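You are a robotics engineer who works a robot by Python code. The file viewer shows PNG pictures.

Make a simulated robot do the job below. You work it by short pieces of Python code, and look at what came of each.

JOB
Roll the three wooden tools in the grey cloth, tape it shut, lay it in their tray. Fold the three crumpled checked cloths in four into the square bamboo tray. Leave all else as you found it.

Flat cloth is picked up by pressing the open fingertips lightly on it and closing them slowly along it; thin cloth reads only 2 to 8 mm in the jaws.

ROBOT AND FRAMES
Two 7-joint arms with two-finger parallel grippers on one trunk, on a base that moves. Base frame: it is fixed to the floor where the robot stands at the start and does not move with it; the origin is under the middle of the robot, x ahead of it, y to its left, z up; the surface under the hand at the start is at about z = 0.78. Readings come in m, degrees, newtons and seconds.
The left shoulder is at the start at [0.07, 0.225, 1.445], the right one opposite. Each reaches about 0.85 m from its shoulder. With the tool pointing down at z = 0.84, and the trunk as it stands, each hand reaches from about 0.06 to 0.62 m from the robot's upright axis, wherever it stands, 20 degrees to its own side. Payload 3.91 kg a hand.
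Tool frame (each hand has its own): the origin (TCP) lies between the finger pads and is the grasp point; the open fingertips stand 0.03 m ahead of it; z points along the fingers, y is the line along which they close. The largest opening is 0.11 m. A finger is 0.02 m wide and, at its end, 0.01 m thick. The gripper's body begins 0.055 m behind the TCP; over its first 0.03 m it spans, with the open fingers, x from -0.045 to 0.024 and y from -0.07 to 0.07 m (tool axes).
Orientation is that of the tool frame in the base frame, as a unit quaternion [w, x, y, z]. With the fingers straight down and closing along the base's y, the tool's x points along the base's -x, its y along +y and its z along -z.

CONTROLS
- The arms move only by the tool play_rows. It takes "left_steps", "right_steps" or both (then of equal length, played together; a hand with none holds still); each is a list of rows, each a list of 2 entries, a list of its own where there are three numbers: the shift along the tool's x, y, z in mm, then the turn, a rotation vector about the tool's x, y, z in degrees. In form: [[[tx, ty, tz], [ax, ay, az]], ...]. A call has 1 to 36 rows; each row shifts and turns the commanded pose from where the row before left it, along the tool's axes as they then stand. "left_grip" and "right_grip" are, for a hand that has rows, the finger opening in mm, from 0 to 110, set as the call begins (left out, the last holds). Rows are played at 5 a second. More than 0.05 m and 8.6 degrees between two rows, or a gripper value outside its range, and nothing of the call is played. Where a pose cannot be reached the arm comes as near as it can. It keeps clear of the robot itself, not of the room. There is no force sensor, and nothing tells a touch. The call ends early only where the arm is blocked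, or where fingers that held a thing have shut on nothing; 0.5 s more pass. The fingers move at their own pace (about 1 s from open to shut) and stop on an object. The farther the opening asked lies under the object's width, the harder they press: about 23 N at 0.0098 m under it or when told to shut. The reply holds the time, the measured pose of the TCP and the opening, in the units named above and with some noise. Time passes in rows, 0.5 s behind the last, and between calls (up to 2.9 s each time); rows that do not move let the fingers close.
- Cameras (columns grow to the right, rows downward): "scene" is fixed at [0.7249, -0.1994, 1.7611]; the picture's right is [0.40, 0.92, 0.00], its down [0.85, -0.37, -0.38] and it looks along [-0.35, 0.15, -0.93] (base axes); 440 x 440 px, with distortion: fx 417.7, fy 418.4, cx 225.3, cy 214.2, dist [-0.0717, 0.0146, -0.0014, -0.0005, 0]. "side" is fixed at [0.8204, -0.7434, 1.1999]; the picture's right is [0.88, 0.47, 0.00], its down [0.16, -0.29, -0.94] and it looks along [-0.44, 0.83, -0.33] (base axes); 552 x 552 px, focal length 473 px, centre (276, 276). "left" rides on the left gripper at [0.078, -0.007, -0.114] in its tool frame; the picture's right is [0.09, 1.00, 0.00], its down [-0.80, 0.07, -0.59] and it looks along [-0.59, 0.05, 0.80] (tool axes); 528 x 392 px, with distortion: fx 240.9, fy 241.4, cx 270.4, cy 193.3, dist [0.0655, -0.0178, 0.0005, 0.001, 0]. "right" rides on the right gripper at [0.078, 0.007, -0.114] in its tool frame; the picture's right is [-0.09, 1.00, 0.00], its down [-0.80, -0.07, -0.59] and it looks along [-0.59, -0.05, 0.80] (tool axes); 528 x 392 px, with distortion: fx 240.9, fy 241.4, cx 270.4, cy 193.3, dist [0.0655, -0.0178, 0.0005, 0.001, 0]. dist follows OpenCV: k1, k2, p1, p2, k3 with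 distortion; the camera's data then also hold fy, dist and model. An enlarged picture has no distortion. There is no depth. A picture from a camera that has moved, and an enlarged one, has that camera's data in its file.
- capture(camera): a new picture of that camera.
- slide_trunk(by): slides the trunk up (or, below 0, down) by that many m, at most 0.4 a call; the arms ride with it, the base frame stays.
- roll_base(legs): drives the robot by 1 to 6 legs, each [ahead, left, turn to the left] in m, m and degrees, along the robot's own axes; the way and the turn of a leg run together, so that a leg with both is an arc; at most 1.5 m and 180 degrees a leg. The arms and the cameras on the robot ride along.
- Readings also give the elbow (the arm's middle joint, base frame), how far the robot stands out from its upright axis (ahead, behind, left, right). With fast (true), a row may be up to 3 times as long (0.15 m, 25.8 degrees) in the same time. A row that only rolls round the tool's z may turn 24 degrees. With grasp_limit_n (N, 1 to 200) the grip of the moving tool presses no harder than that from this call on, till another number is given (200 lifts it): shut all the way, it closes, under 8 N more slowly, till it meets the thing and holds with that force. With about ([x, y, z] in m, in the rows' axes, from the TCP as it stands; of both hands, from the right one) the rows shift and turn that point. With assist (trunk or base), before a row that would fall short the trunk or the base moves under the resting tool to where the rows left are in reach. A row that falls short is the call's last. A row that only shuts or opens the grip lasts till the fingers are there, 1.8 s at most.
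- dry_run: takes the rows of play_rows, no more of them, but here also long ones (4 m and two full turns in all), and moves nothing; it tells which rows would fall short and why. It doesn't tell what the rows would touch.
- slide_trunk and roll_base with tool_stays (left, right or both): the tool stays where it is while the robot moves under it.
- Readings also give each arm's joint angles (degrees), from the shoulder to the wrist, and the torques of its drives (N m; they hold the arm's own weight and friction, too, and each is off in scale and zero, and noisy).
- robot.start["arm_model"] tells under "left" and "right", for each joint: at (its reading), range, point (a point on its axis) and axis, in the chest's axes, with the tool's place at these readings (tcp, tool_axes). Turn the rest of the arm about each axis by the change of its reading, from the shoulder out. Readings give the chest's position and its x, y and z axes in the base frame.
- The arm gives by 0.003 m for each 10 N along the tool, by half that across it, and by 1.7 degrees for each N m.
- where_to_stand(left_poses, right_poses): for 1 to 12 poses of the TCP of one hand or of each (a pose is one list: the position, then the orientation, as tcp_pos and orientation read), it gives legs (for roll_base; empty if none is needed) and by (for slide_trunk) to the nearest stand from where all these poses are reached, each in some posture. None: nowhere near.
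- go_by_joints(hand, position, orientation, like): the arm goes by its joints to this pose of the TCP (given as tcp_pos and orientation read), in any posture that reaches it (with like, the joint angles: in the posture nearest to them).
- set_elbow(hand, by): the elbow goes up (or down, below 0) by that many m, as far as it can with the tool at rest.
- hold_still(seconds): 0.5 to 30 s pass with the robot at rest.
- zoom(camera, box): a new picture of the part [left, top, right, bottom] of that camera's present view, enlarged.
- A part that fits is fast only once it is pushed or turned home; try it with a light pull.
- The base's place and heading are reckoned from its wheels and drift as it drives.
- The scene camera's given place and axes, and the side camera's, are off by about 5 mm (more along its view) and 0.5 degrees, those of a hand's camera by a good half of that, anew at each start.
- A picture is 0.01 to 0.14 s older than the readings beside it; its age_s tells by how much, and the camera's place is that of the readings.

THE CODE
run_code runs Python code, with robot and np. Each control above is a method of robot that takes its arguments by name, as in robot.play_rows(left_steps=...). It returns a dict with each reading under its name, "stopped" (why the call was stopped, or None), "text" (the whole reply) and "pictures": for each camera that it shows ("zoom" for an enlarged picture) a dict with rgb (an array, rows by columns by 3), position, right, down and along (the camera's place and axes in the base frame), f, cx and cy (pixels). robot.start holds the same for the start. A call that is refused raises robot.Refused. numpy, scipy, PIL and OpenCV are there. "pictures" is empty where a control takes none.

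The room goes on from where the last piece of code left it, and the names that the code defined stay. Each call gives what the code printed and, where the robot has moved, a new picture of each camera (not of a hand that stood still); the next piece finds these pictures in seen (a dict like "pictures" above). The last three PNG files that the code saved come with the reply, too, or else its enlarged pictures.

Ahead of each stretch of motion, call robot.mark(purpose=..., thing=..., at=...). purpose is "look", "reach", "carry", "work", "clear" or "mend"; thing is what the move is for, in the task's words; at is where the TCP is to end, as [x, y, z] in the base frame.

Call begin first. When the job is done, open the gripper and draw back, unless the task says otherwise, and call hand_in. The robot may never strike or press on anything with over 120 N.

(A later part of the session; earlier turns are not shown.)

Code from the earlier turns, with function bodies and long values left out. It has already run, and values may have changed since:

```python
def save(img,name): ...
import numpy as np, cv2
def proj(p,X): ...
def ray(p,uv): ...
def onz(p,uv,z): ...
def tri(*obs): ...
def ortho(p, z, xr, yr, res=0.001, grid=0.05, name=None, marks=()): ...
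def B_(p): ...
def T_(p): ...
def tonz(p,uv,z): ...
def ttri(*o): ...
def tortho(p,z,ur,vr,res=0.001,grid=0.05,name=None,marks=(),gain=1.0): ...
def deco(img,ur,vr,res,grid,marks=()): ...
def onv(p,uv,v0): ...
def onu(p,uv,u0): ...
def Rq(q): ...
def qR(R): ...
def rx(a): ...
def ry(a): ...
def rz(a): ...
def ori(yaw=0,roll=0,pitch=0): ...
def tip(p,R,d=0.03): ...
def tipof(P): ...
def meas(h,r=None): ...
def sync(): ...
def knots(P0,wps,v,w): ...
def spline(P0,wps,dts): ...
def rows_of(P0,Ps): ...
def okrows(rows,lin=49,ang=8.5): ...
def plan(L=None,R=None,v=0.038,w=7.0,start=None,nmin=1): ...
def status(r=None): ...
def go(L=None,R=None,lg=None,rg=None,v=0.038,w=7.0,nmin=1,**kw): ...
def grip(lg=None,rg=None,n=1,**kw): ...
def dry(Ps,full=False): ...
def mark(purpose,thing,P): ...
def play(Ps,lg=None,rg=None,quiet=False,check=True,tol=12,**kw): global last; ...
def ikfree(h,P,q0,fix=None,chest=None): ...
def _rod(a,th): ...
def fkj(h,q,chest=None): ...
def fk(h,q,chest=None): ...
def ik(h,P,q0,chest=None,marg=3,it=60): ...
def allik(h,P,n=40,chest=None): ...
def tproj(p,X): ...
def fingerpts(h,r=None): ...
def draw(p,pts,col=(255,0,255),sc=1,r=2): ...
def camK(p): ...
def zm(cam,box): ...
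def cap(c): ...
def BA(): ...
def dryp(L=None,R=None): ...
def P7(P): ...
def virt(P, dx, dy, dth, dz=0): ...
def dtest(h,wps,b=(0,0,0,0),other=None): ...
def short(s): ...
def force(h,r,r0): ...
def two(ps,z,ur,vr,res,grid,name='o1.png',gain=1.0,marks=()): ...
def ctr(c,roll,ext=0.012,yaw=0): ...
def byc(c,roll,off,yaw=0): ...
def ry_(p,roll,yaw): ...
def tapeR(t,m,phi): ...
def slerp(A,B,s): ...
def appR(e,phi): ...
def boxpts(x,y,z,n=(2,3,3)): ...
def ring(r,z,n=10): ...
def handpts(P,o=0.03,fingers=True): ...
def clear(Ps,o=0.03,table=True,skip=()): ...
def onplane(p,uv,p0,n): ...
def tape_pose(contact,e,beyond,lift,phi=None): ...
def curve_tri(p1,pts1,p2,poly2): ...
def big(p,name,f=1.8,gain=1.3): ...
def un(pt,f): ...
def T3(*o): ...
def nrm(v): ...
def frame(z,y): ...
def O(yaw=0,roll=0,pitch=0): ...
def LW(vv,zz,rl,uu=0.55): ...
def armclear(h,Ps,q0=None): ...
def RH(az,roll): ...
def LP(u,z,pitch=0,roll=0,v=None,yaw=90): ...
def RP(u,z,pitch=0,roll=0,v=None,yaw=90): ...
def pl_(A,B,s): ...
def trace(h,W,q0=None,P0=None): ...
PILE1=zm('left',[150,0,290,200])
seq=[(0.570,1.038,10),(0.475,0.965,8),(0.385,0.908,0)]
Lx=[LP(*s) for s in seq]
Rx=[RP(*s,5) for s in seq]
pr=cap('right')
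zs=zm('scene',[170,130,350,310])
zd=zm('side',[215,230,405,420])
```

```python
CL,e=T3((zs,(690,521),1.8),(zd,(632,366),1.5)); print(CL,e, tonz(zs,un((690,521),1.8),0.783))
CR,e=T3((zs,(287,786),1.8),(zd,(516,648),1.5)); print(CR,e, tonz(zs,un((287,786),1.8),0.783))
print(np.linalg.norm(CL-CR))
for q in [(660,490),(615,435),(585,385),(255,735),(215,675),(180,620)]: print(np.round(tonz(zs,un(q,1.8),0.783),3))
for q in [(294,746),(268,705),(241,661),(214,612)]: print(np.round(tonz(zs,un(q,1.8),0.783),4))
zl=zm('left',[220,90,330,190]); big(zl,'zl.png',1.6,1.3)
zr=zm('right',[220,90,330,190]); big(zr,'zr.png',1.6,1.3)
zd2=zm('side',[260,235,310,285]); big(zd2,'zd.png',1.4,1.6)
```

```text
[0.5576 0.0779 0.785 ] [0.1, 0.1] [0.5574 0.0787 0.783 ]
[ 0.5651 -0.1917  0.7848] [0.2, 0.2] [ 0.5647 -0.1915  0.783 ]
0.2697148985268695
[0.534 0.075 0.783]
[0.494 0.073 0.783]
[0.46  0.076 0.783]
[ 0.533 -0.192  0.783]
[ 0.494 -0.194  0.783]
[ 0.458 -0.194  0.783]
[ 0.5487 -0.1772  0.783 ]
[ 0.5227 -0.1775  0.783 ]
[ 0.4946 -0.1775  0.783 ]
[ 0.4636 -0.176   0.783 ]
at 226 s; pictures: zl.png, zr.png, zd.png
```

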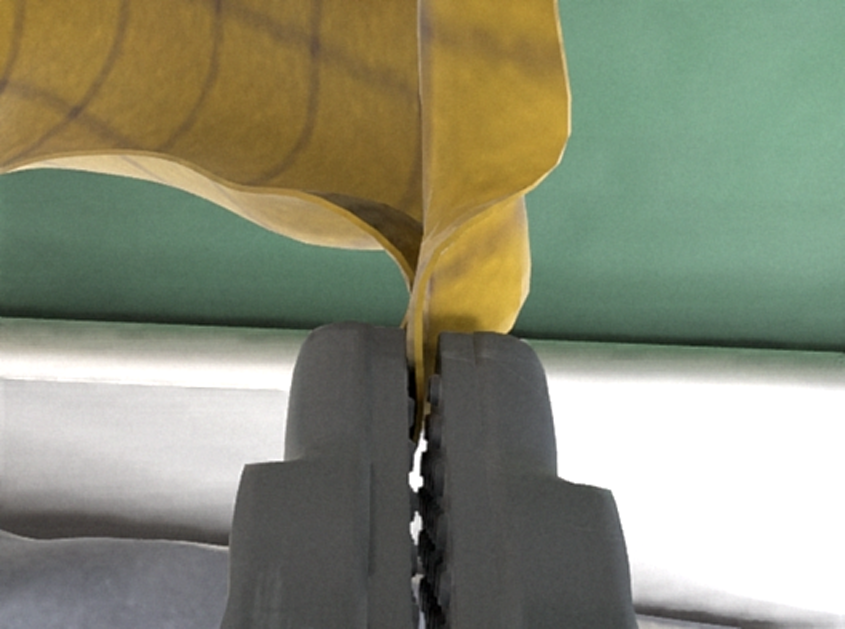

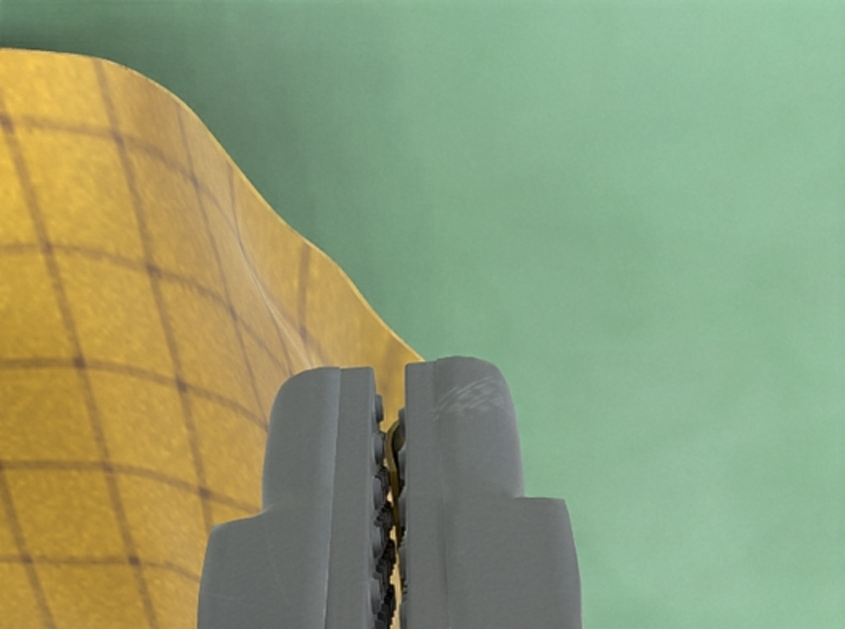

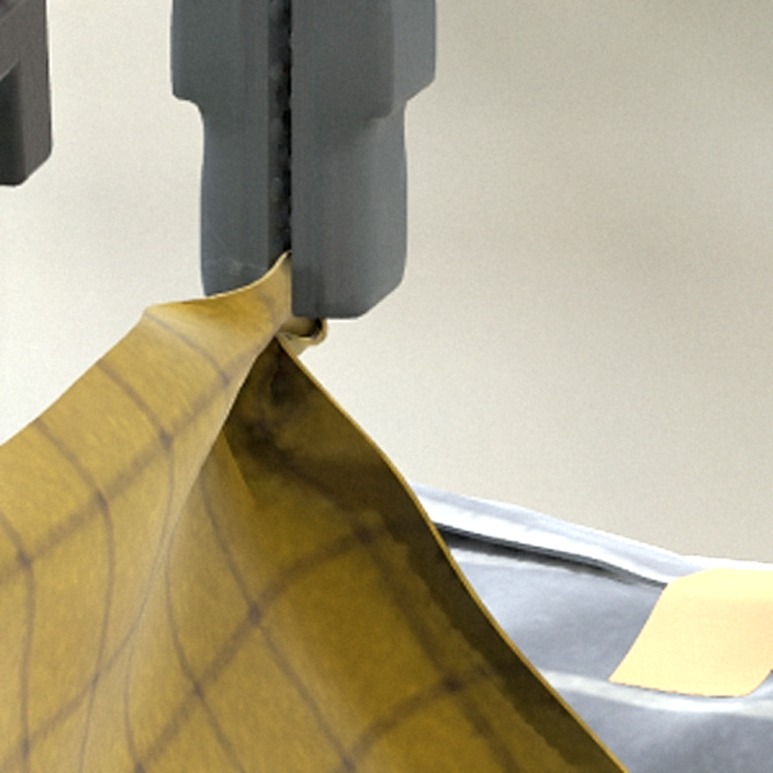

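```python
Lx=[LP(0.435,0.888,-8,v=0.057),LP(0.492,0.85,-20,v=0.061),LP(0.541,0.798,-30,v=0.062)+(0.02,)]
Rx=[RP(0.435,0.888,-8,3,v=-0.189),RP(0.494,0.85,-20,0,v=-0.185),RP(0.544,0.798,-30,0,v=-0.184)+(0.02,)]
Ps=plan(Lx,Rx,v=0.028); clear(Ps)
mark('work','yellow checked cloth',Rx[-1])
play(Ps)
pl=cap('left'); pr=cap('right'); ps=cap('scene'); pd=cap('side')
zs=zm('scene',[180,160,350,330]); big(zs,'zs.png',1.8,1.1)
zd=zm('side',[225,260,405,440]); big(zd,'zd.png',1.5,1.6)
```

```text
clear mm {'left': {'wtray': 25, 'roll': 34, 'bodyz': 57}, 'right': {'btrayL': 22, 'btrayN': 24, 'bodyz': 57}}
  left tip [0.541  0.0618 0.7982] err mm [-0.2 -0.1  0.3] deg [-0.2 -0.4  0.2] open 1.9 elb [0.5  0.19 1.25] q [  75   19 -124   64  -68   25 -134]
  right tip [ 0.5444 -0.1845  0.798 ] err mm [ 0.2 -0.4  0.1] deg [-0.2 -0.3 -0. ] open 1.5 elb [ 0.51 -0.34  1.24] q [  74    2 -126   55  -67   31   55]
  t 229.1 chest [0.1761, -0.0938, 1.3354] stopped None
at 230 s; pictures: scene, right, left, side, zs.png, zd.png
```

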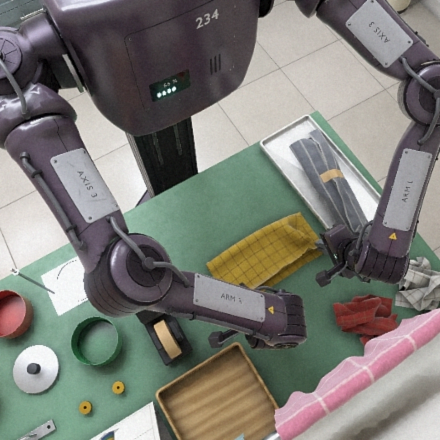

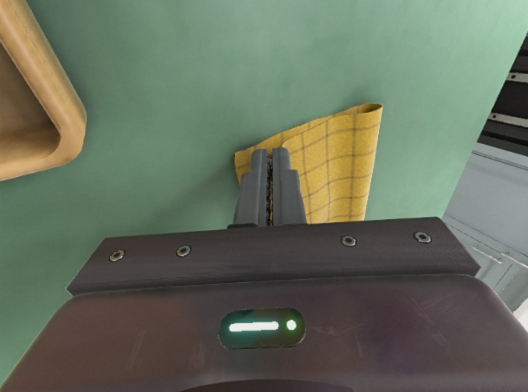

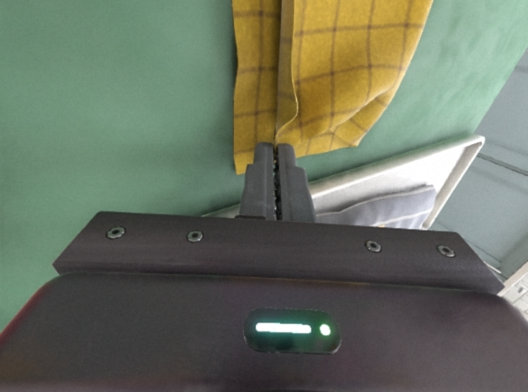

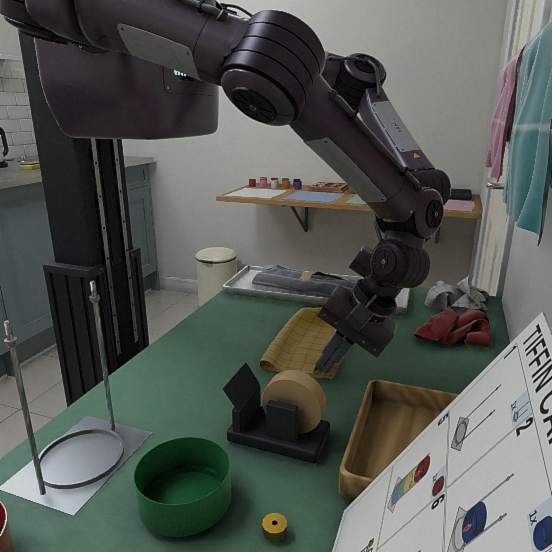

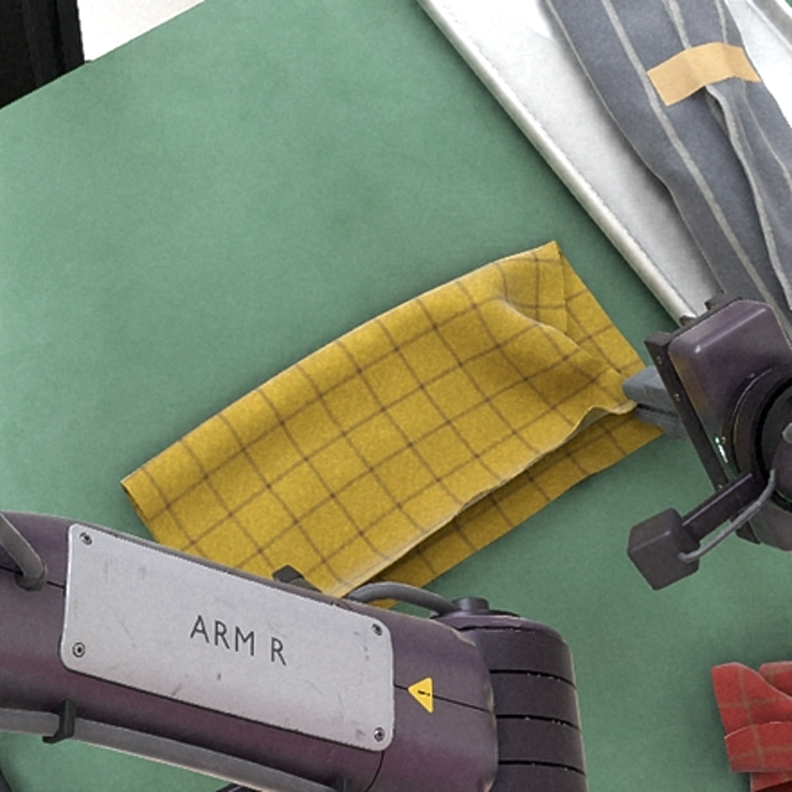

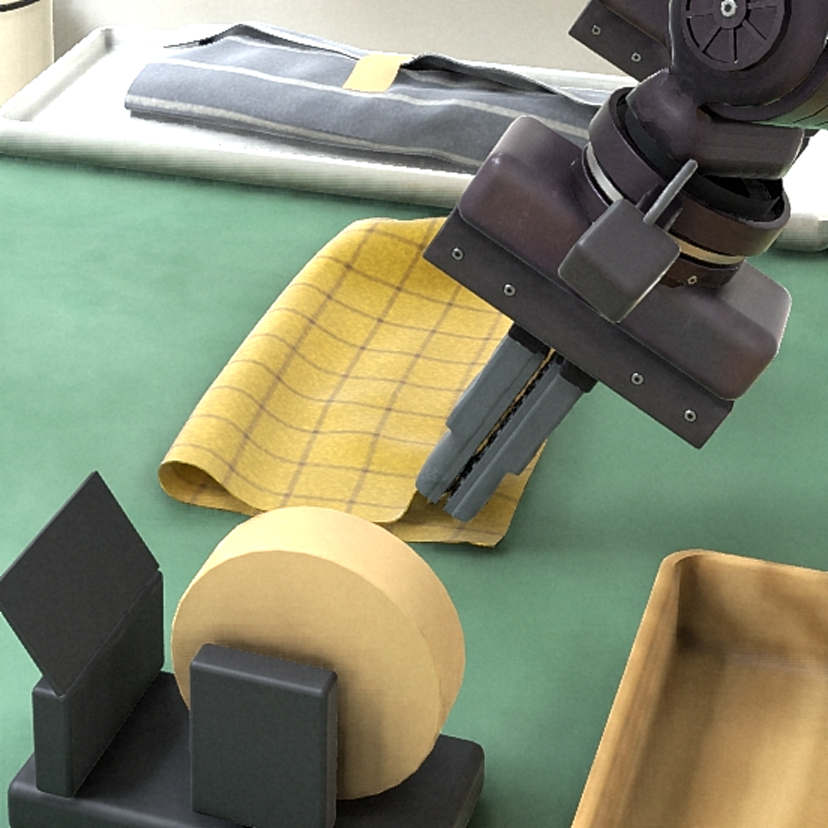

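```python
zl=zm('left',[220,20,430,200]); big(zl,'zl.png',1.8,1.3)
zs2=zm('scene',[275,205,330,260]); big(zs2,'zs.png',1.8,1.1)
zr=zm('right',[220,80,400,230]); big(zr,'zr.png',1.6,1.1)
```

```text
at 231 s; pictures: zl.png, zs.png, zr.png
```

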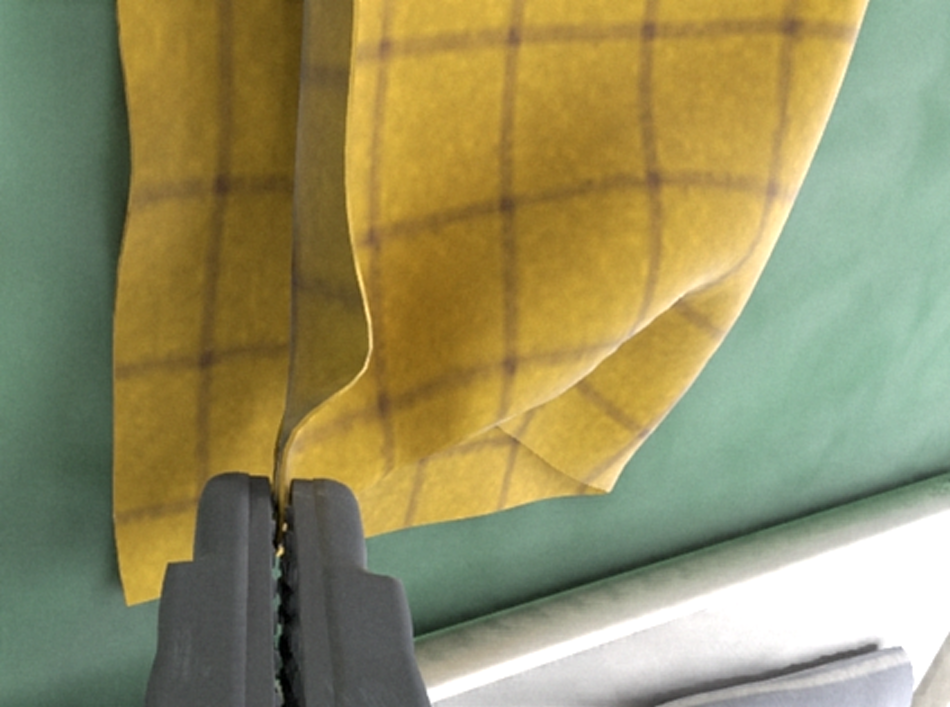

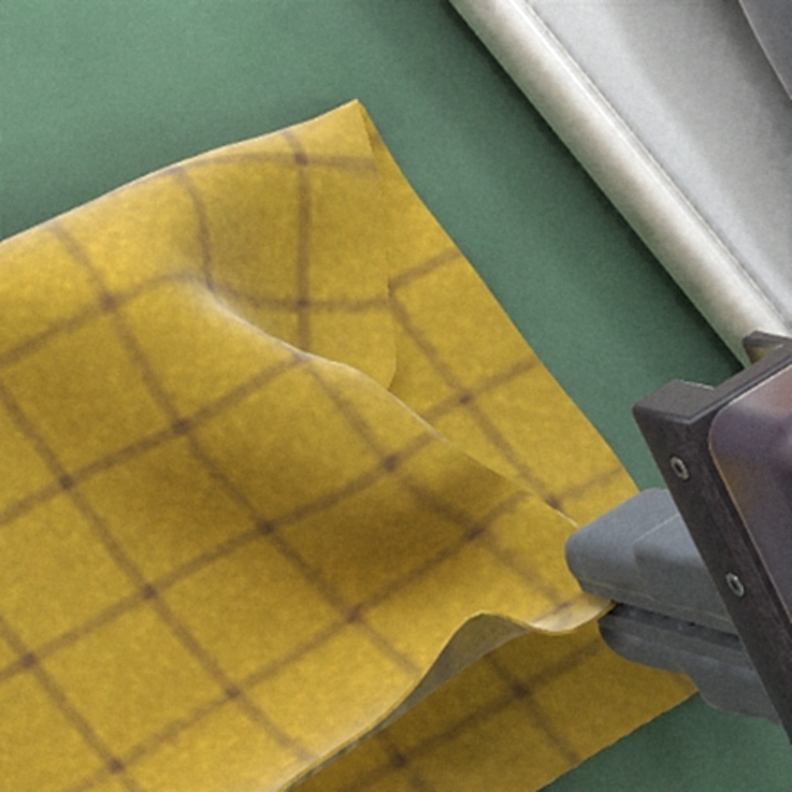

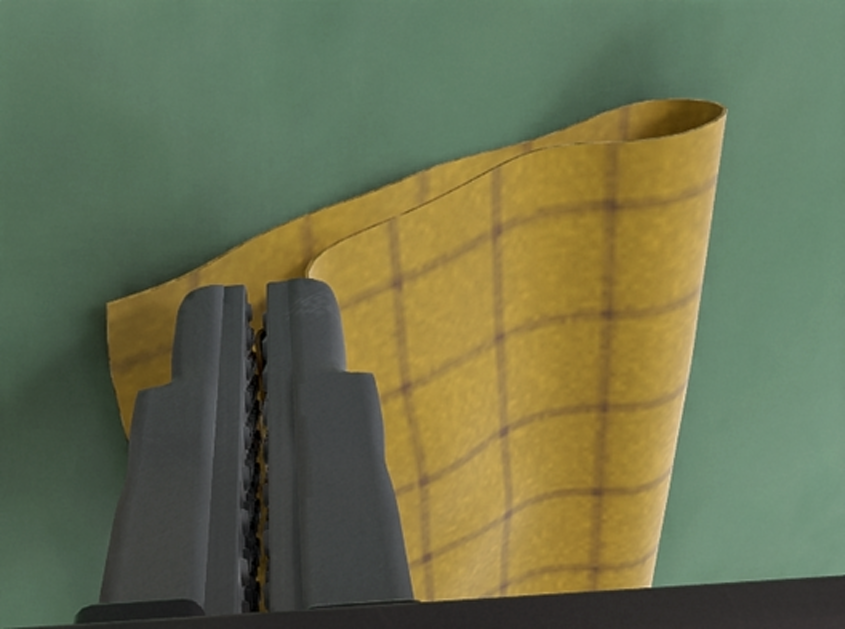

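```python
Lb=[LP(0.492,0.855,-18,-18,v=0.060),LP(0.425,0.897,-3,-38,v=0.057)]
Rb=[RP(0.494,0.855,-20,0,v=-0.185),RP(0.425,0.897,-6,3,v=-0.186)]
for rl,pt in ((-30,-20),(-35,-20),(-35,-25),(-40,-15)):
    Lx=Lb+[LP(0.492,0.85,pt*0.7,rl,v=0.061),LP(0.541,0.798,pt,rl,v=0.062)]
    Rx=Rb+[RP(0.494,0.85,-20,0,v=-0.185),RP(0.544,0.798,-30,0,v=-0.184)]
    print(rl,pt,dtest('left',Lx,other=Rx)); clear({'left':plan(Lx)['left']},0.016)
```

```text
-30 -20 ok
clear mm {'left': {'wtray': 19, 'roll': 3, 'bodyz': 54}}
-35 -20 ok
clear mm {'left': {'wtray': 17, 'roll': 0, 'bodyz': 50}}
-35 -25 ok
clear mm {'left': {'wtray': 17, 'roll': 0, 'bodyz': 43}}
-40 -15 ok
clear mm {'left': {'wtray': 15, 'roll': 0, 'bodyz': 46}}
at 231 s; pictures: scene, side
```

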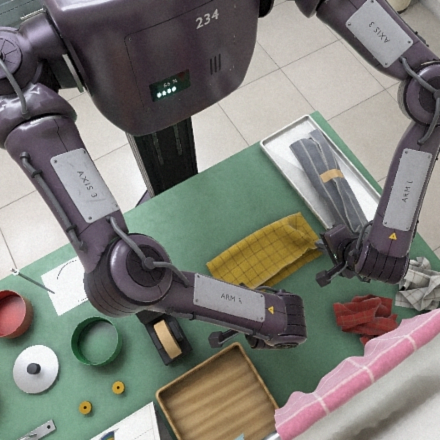

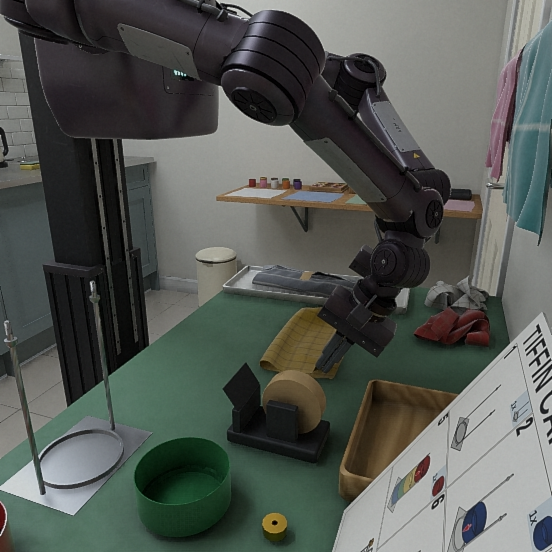

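```python
mark('mend','yellow checked cloth',Lb[-1])
Ps=plan(Lb,Rb,v=0.028); clear(Ps)
play(Ps)
pl=cap('left'); pr=cap('right'); ps=cap('scene'); pd=cap('side')
zs=zm('scene',[240,160,340,260]); big(zs,'zs.png',1.8,1.1)
zd=zm('side',[260,240,380,360]); big(zd,'zd.png',1.5,1.6)
zl=zm('left',[120,20,380,200]); big(zl,'zl.png',1.8,1.3)
```

```text
clear mm {'left': {'wtray': 26, 'bodyz': 70}, 'right': {'btrayL': 34, 'btrayN': 34, 'bodyz': 71}}
  left tip [0.4245 0.057  0.8969] err mm [-0.5  0.  -0.1] deg [-0.1  0.1  0.1] open 1.9 elb [0.28 0.4  1.31] q [  74   82 -120  124  -33    8 -150]
  right tip [ 0.4242 -0.1858  0.896 ] err mm [-0.8  0.2 -1. ] deg [-0.  -0.  -0.2] open 1.5 elb [ 0.5  -0.46  1.3 ] q [  85   27 -118  122  -63  -14   92]
  t 233.9 chest [0.1737, -0.0933, 1.3335] stopped None
at 234 s; pictures: scene, right, left, side, zs.png, zd.png, zl.png
```

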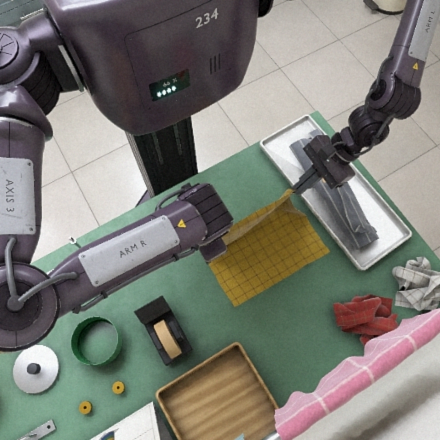

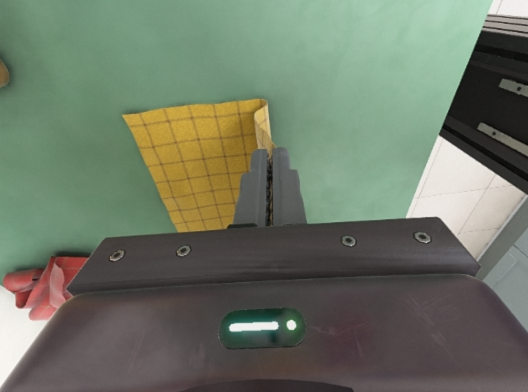

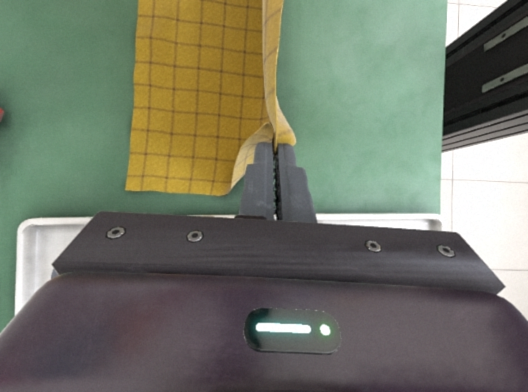

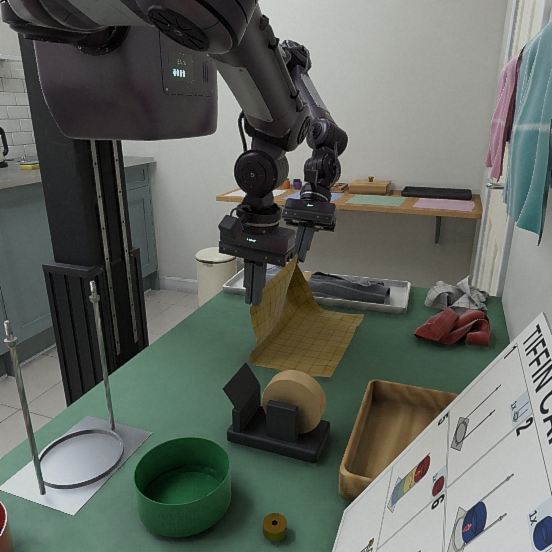

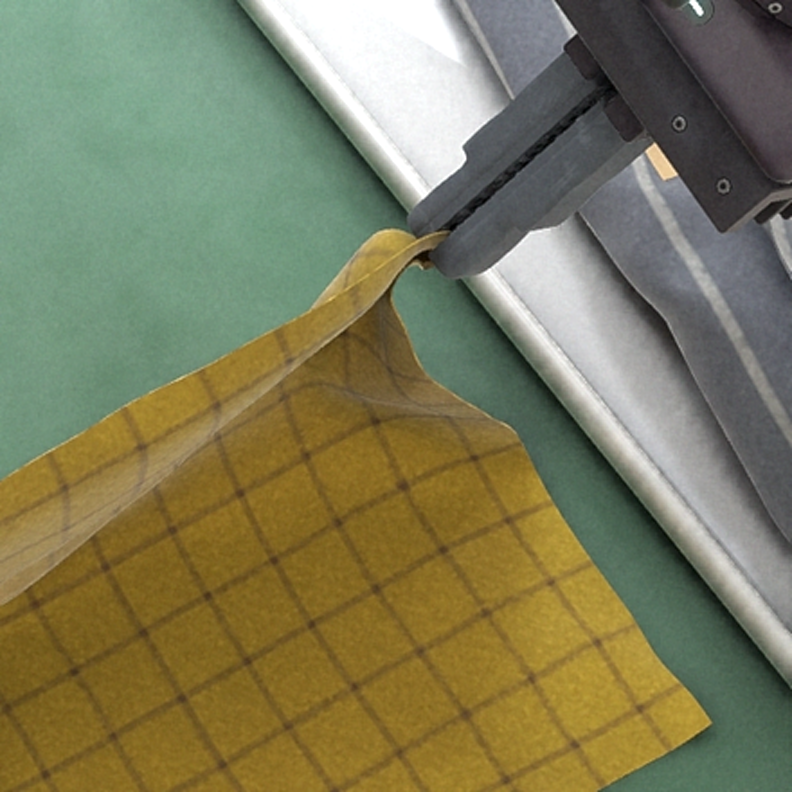

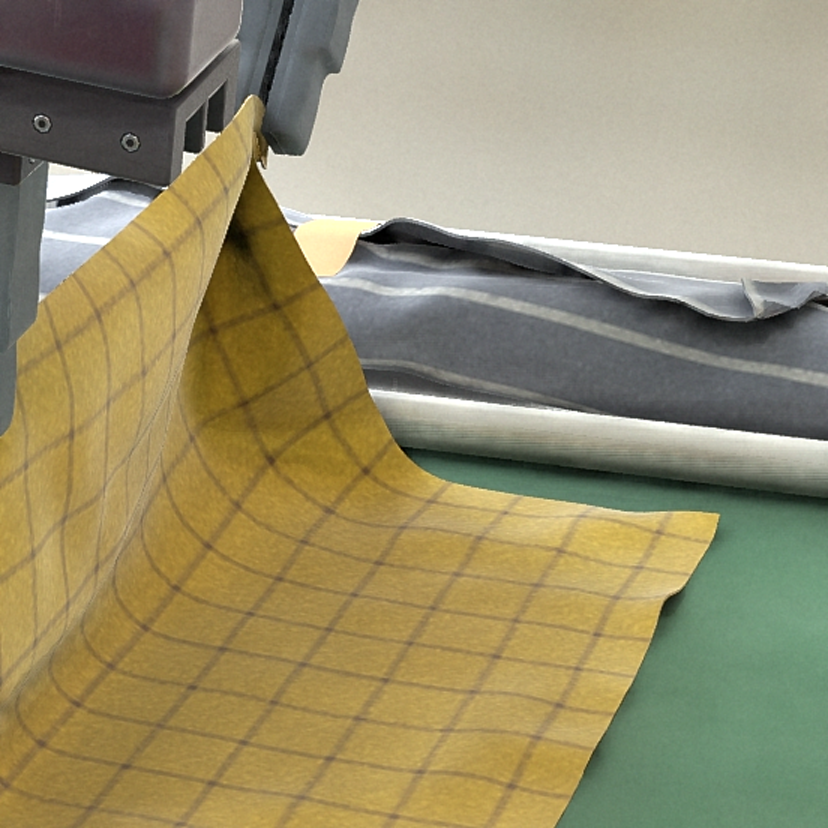

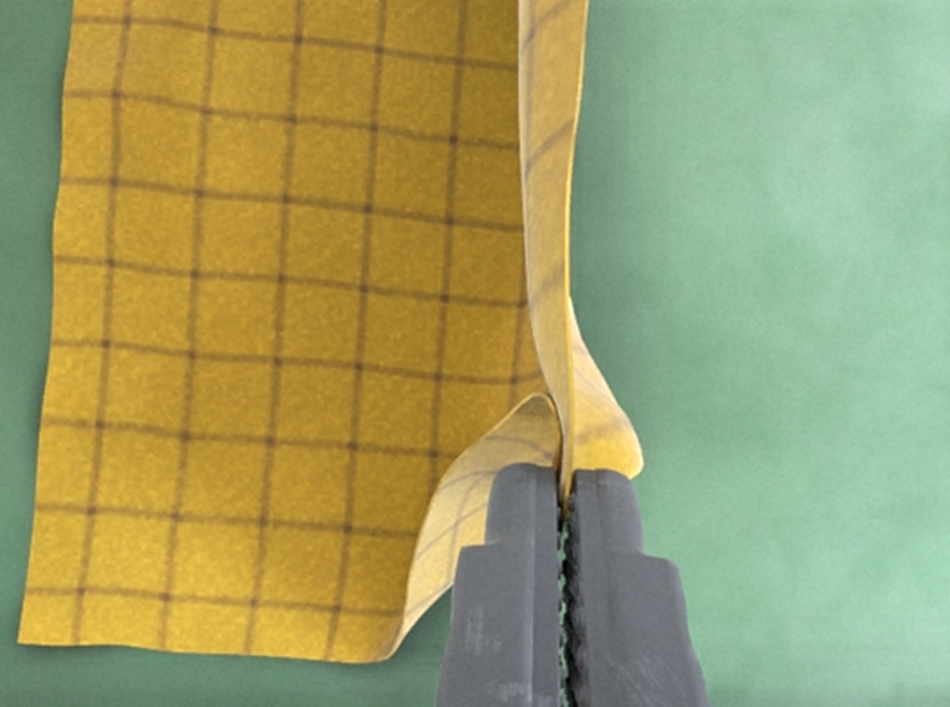

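```python
zs=zm('scene',[275,178,305,208]); big(zs,'zs.png',1.8,1.2)
zd=zm('side',[280,246,312,278]); big(zd,'zd.png',1.4,1.8)
zl=zm('left',[245,110,310,165]); big(zl,'zl.png',1.8,1.1)
```

```text
at 234 s; pictures: zs.png, zd.png, zl.png
```

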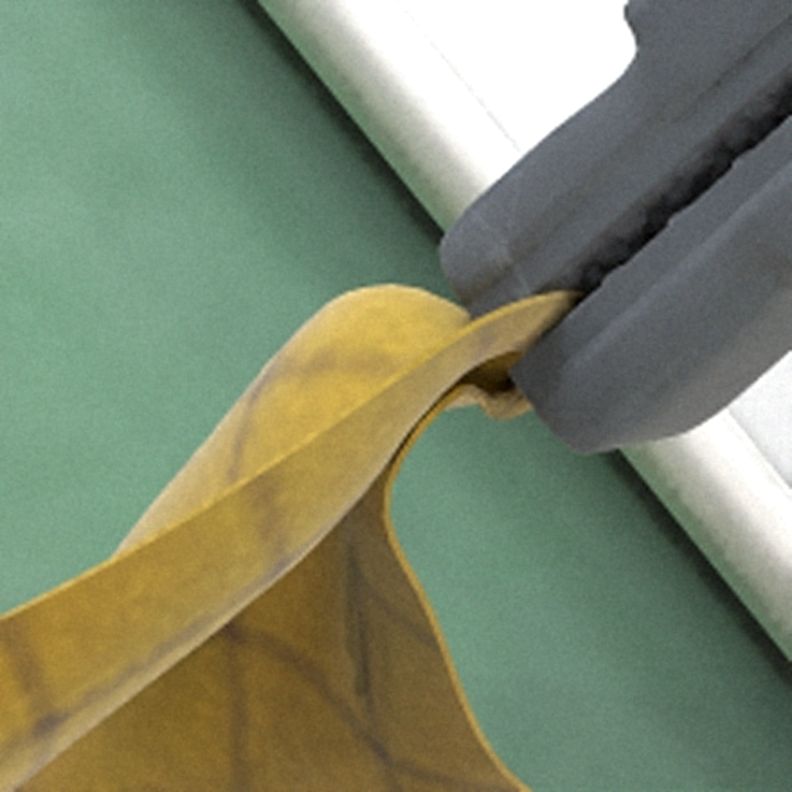

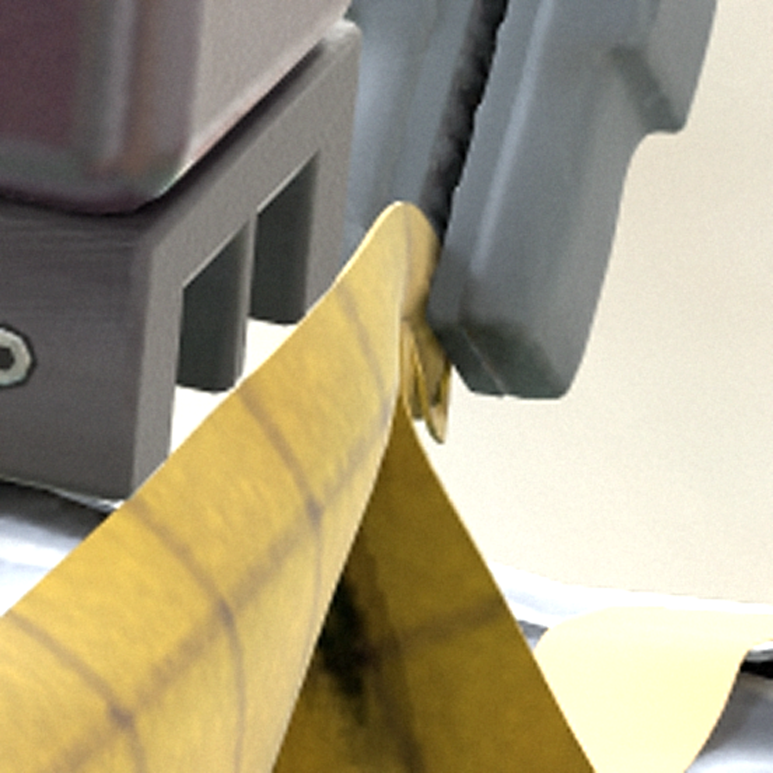

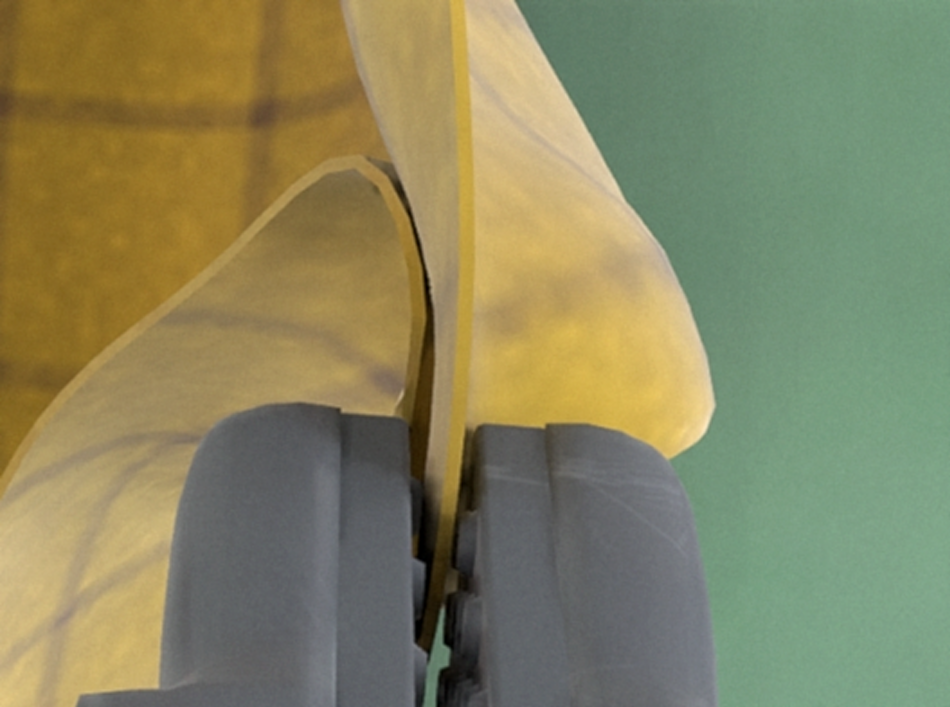

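```python
for pt,rl,uu in ((25,-15,0.322),(15,-15,0.322),(10,-20,0.322),(25,-25,0.322),(0,-20,0.322)):
    Lx=[LP(0.365,0.85,pt*0.5,-25,v=0.058),LP(uu,0.796,pt,rl,v=0.059)]
    Rx=[RP(0.37,0.855,0,3,v=-0.186),RP(uu+0.012,0.81,5,3,v=-0.185)]
    print(pt,rl,dtest('left',Lx,other=Rx)); clear(plan(Lx,Rx),0.016)
```

```text
25 -15 left hand would fall short: row 2 (row 2: joint 3, 7 at its end (1 is at the shoulder); short b
clear mm {'left': {'wtray': 25, 'roll': 18, 'bodyz': 56}, 'right': {'bodyz': 107}}
15 -15 left hand would fall short: row 2 (row 2: joint 3, 7 at its end (1 is at the shoulder); short b
clear mm {'left': {'wtray': 25, 'roll': 25, 'bodyz': 72}, 'right': {'bodyz': 107}}
10 -20 ok
clear mm {'left': {'wtray': 24, 'roll': 22, 'bodyz': 75}, 'right': {'bodyz': 107}}
25 -25 left hand would fall short: row 2 (row 2: joint 3, 7 at its end (1 is at the shoulder); short b
clear mm {'left': {'wtray': 22, 'roll': 9, 'bodyz': 49}, 'right': {'bodyz': 107}}
0 -20 ok
clear mm {'left': {'wtray': 24, 'roll': 28, 'bodyz': 83}, 'right': {'bodyz': 107}}
at 234 s; pictures: scene, side
```

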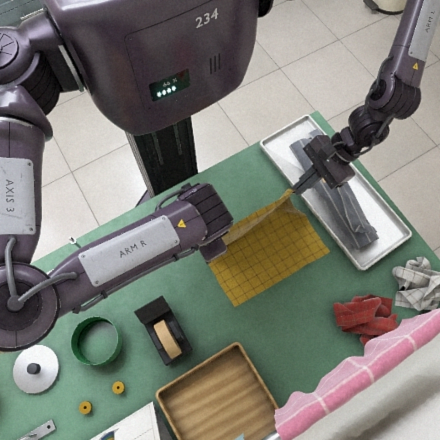

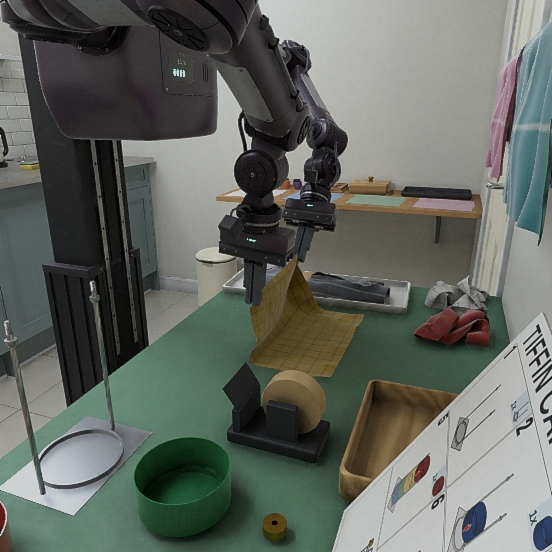

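```python
Lx=[LP(0.362,0.85,2,-22,v=0.058),LP(0.312,0.802,3,-8,v=0.059)+(0.02,)]
Rx=[RP(0.368,0.855,0,3,v=-0.186),RP(0.322,0.812,5,3,v=-0.185)+(0.02,)]
Ps=plan(Lx,Rx,v=0.028); clear(Ps,0.032)
mark('mend','yellow checked cloth',Lx[-1])
play(Ps,quiet=True)
grip(lg=32)
pl=cap('left'); pr=cap('right'); ps=cap('scene'); pd=cap('side')
zs=zm('scene',[220,135,340,255]); big(zs,'zs.png',1.8,1.1)
zd=zm('side',[190,250,310,370]); big(zd,'zd.png',1.5,1.6)
zl=zm('left',[170,50,370,200]); big(zl,'zl.png',1.8,1.3)
```

```text
clear mm {'left': {'wtray': 28, 'bodyz': 99}, 'right': {'bodyz': 109}}
  left tip [0.3118 0.0589 0.8022] err mm [-0.3  0.1  0.1] deg [-0.3 -0.2  0. ] open 31.9 elb [0.34 0.37 1.24] q [  54   64 -129  129  -16  -46 -149]
  right tip [ 0.3221 -0.1856  0.8111] err mm [ 0.1 -0.4 -0.9] deg [-0.2 -0.1 -0.1] open 1.5 elb [ 0.49 -0.41  1.2 ] q [  66   16 -130  122  -57  -50  100]
  t 237.8 chest [0.1729, -0.0936, 1.3353] stopped None
at 238 s; pictures: scene, right, left, side, zs.png, zd.png, zl.png
```

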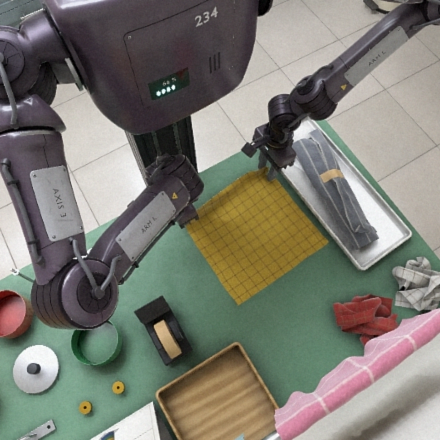

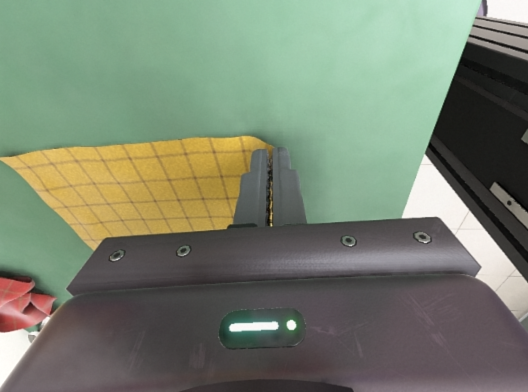

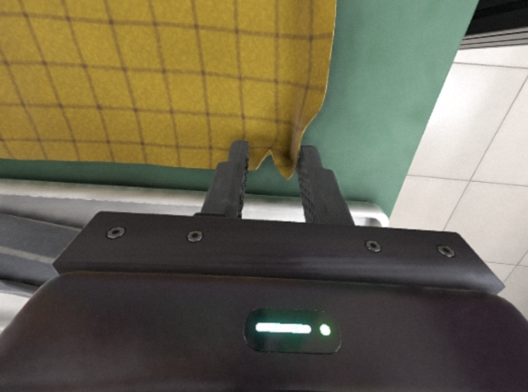

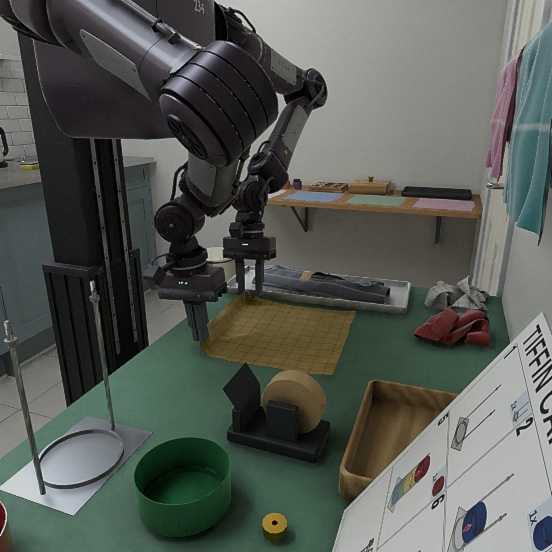

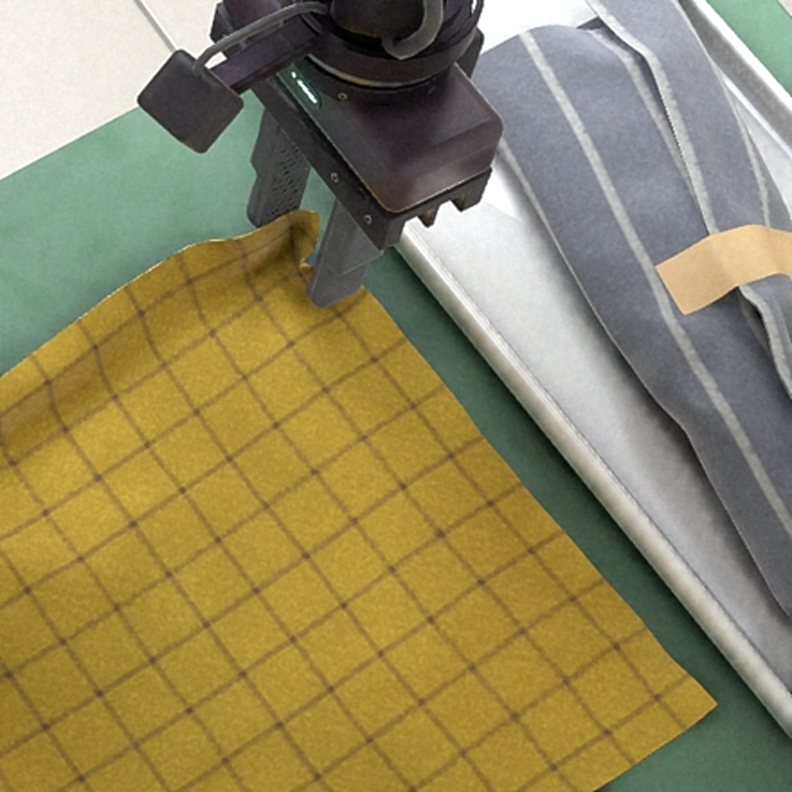

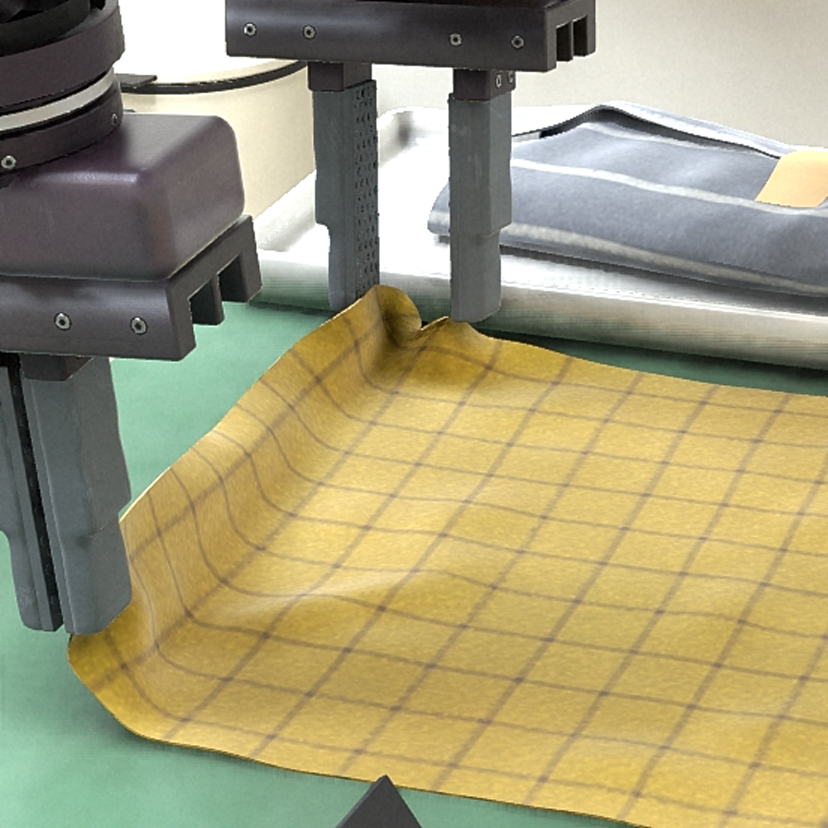

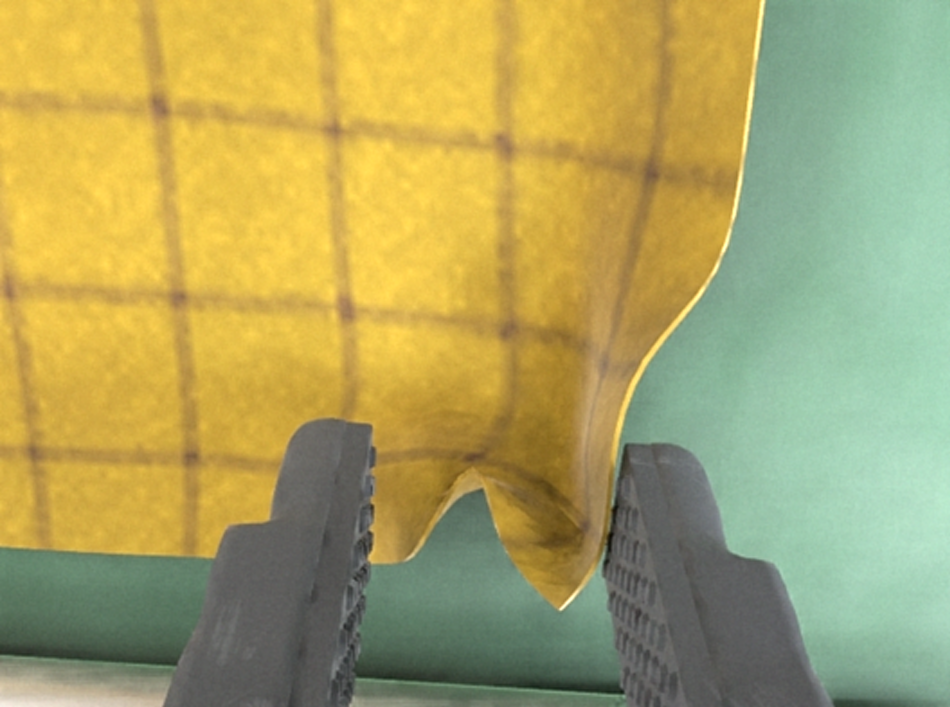

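```python
zs2=zm('scene',[250,155,285,190]); big(zs2,'zs.png',1.8,1.2)
zd2=zm('side',[230,280,270,320]); big(zd2,'zd.png',1.4,1.6)
print('corner',T3((zl,(561,610),1.8),(zs,(318,211),1.8)))
print('kink',T3((zl,(478,480),1.8),(zs,(300,262),1.8)))
print(np.round(fingerpts('left'),4))
```

```text
corner (array([0.3007, 0.0727, 0.8043]), [0.5, 0.5])
kink (array([0.314 , 0.0564, 0.7991]), [0.9, 0.9])
[[0.3278 0.0492 0.8045]
 [0.3377 0.0493 0.805 ]
 [0.3277 0.069  0.8016]
 [0.3377 0.0691 0.8021]
 [0.2959 0.0489 0.8027]
 [0.2859 0.0488 0.8022]
 [0.2959 0.0687 0.7998]
 [0.2859 0.0686 0.7993]]
at 238 s; pictures: zs.png, zd.png
```

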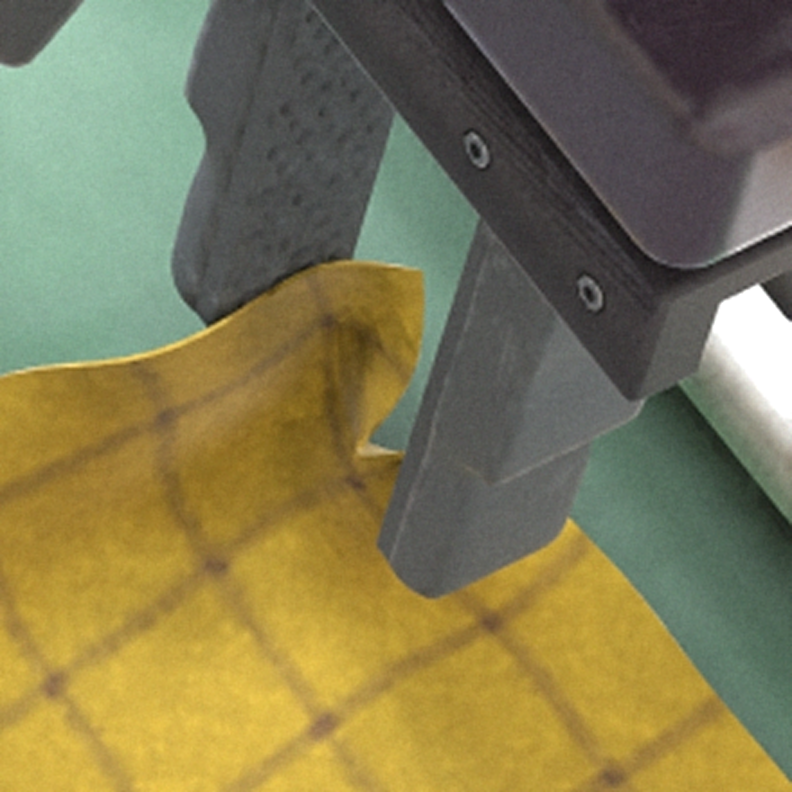

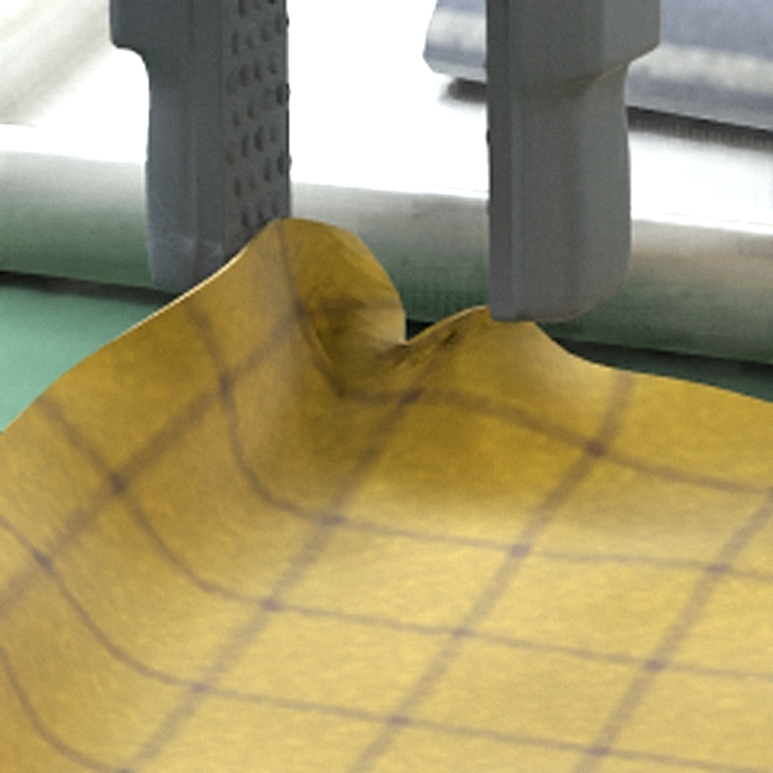

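```python
go(L=[LP(0.303,0.812,0,0,v=0.060)],v=0.02)
pl=cap('left')
zs2=zm('scene',[245,150,290,195]); big(zs2,'zs.png',1.8,1.2)
zd2=zm('side',[222,275,272,325]); big(zd2,'zd.png',1.4,1.6)
zl=zm('left',[170,50,370,200]); big(zl,'zl.png',1.8,1.2)
```

```text
left tip [0.3028 0.0599 0.8119] err mm [-0.3  0.1 -0.1] deg [-0.4 -0.2  0.2] open 31.9 elb [0.37 0.34 1.21] q [  52   55 -121  129  -44  -53 -123]
  right tip [ 0.322  -0.1857  0.8111] err mm [-0.  -0.6 -0.9] deg [-0.2 -0.1 -0.1] open 1.5 elb [ 0.49 -0.41  1.2 ] q [  66   16 -130  122  -57  -50  100]
  t 238.9 chest [0.173, -0.0938, 1.3353] stopped None
at 239 s; pictures: scene, left, side, zs.png, zd.png, zl.png
```

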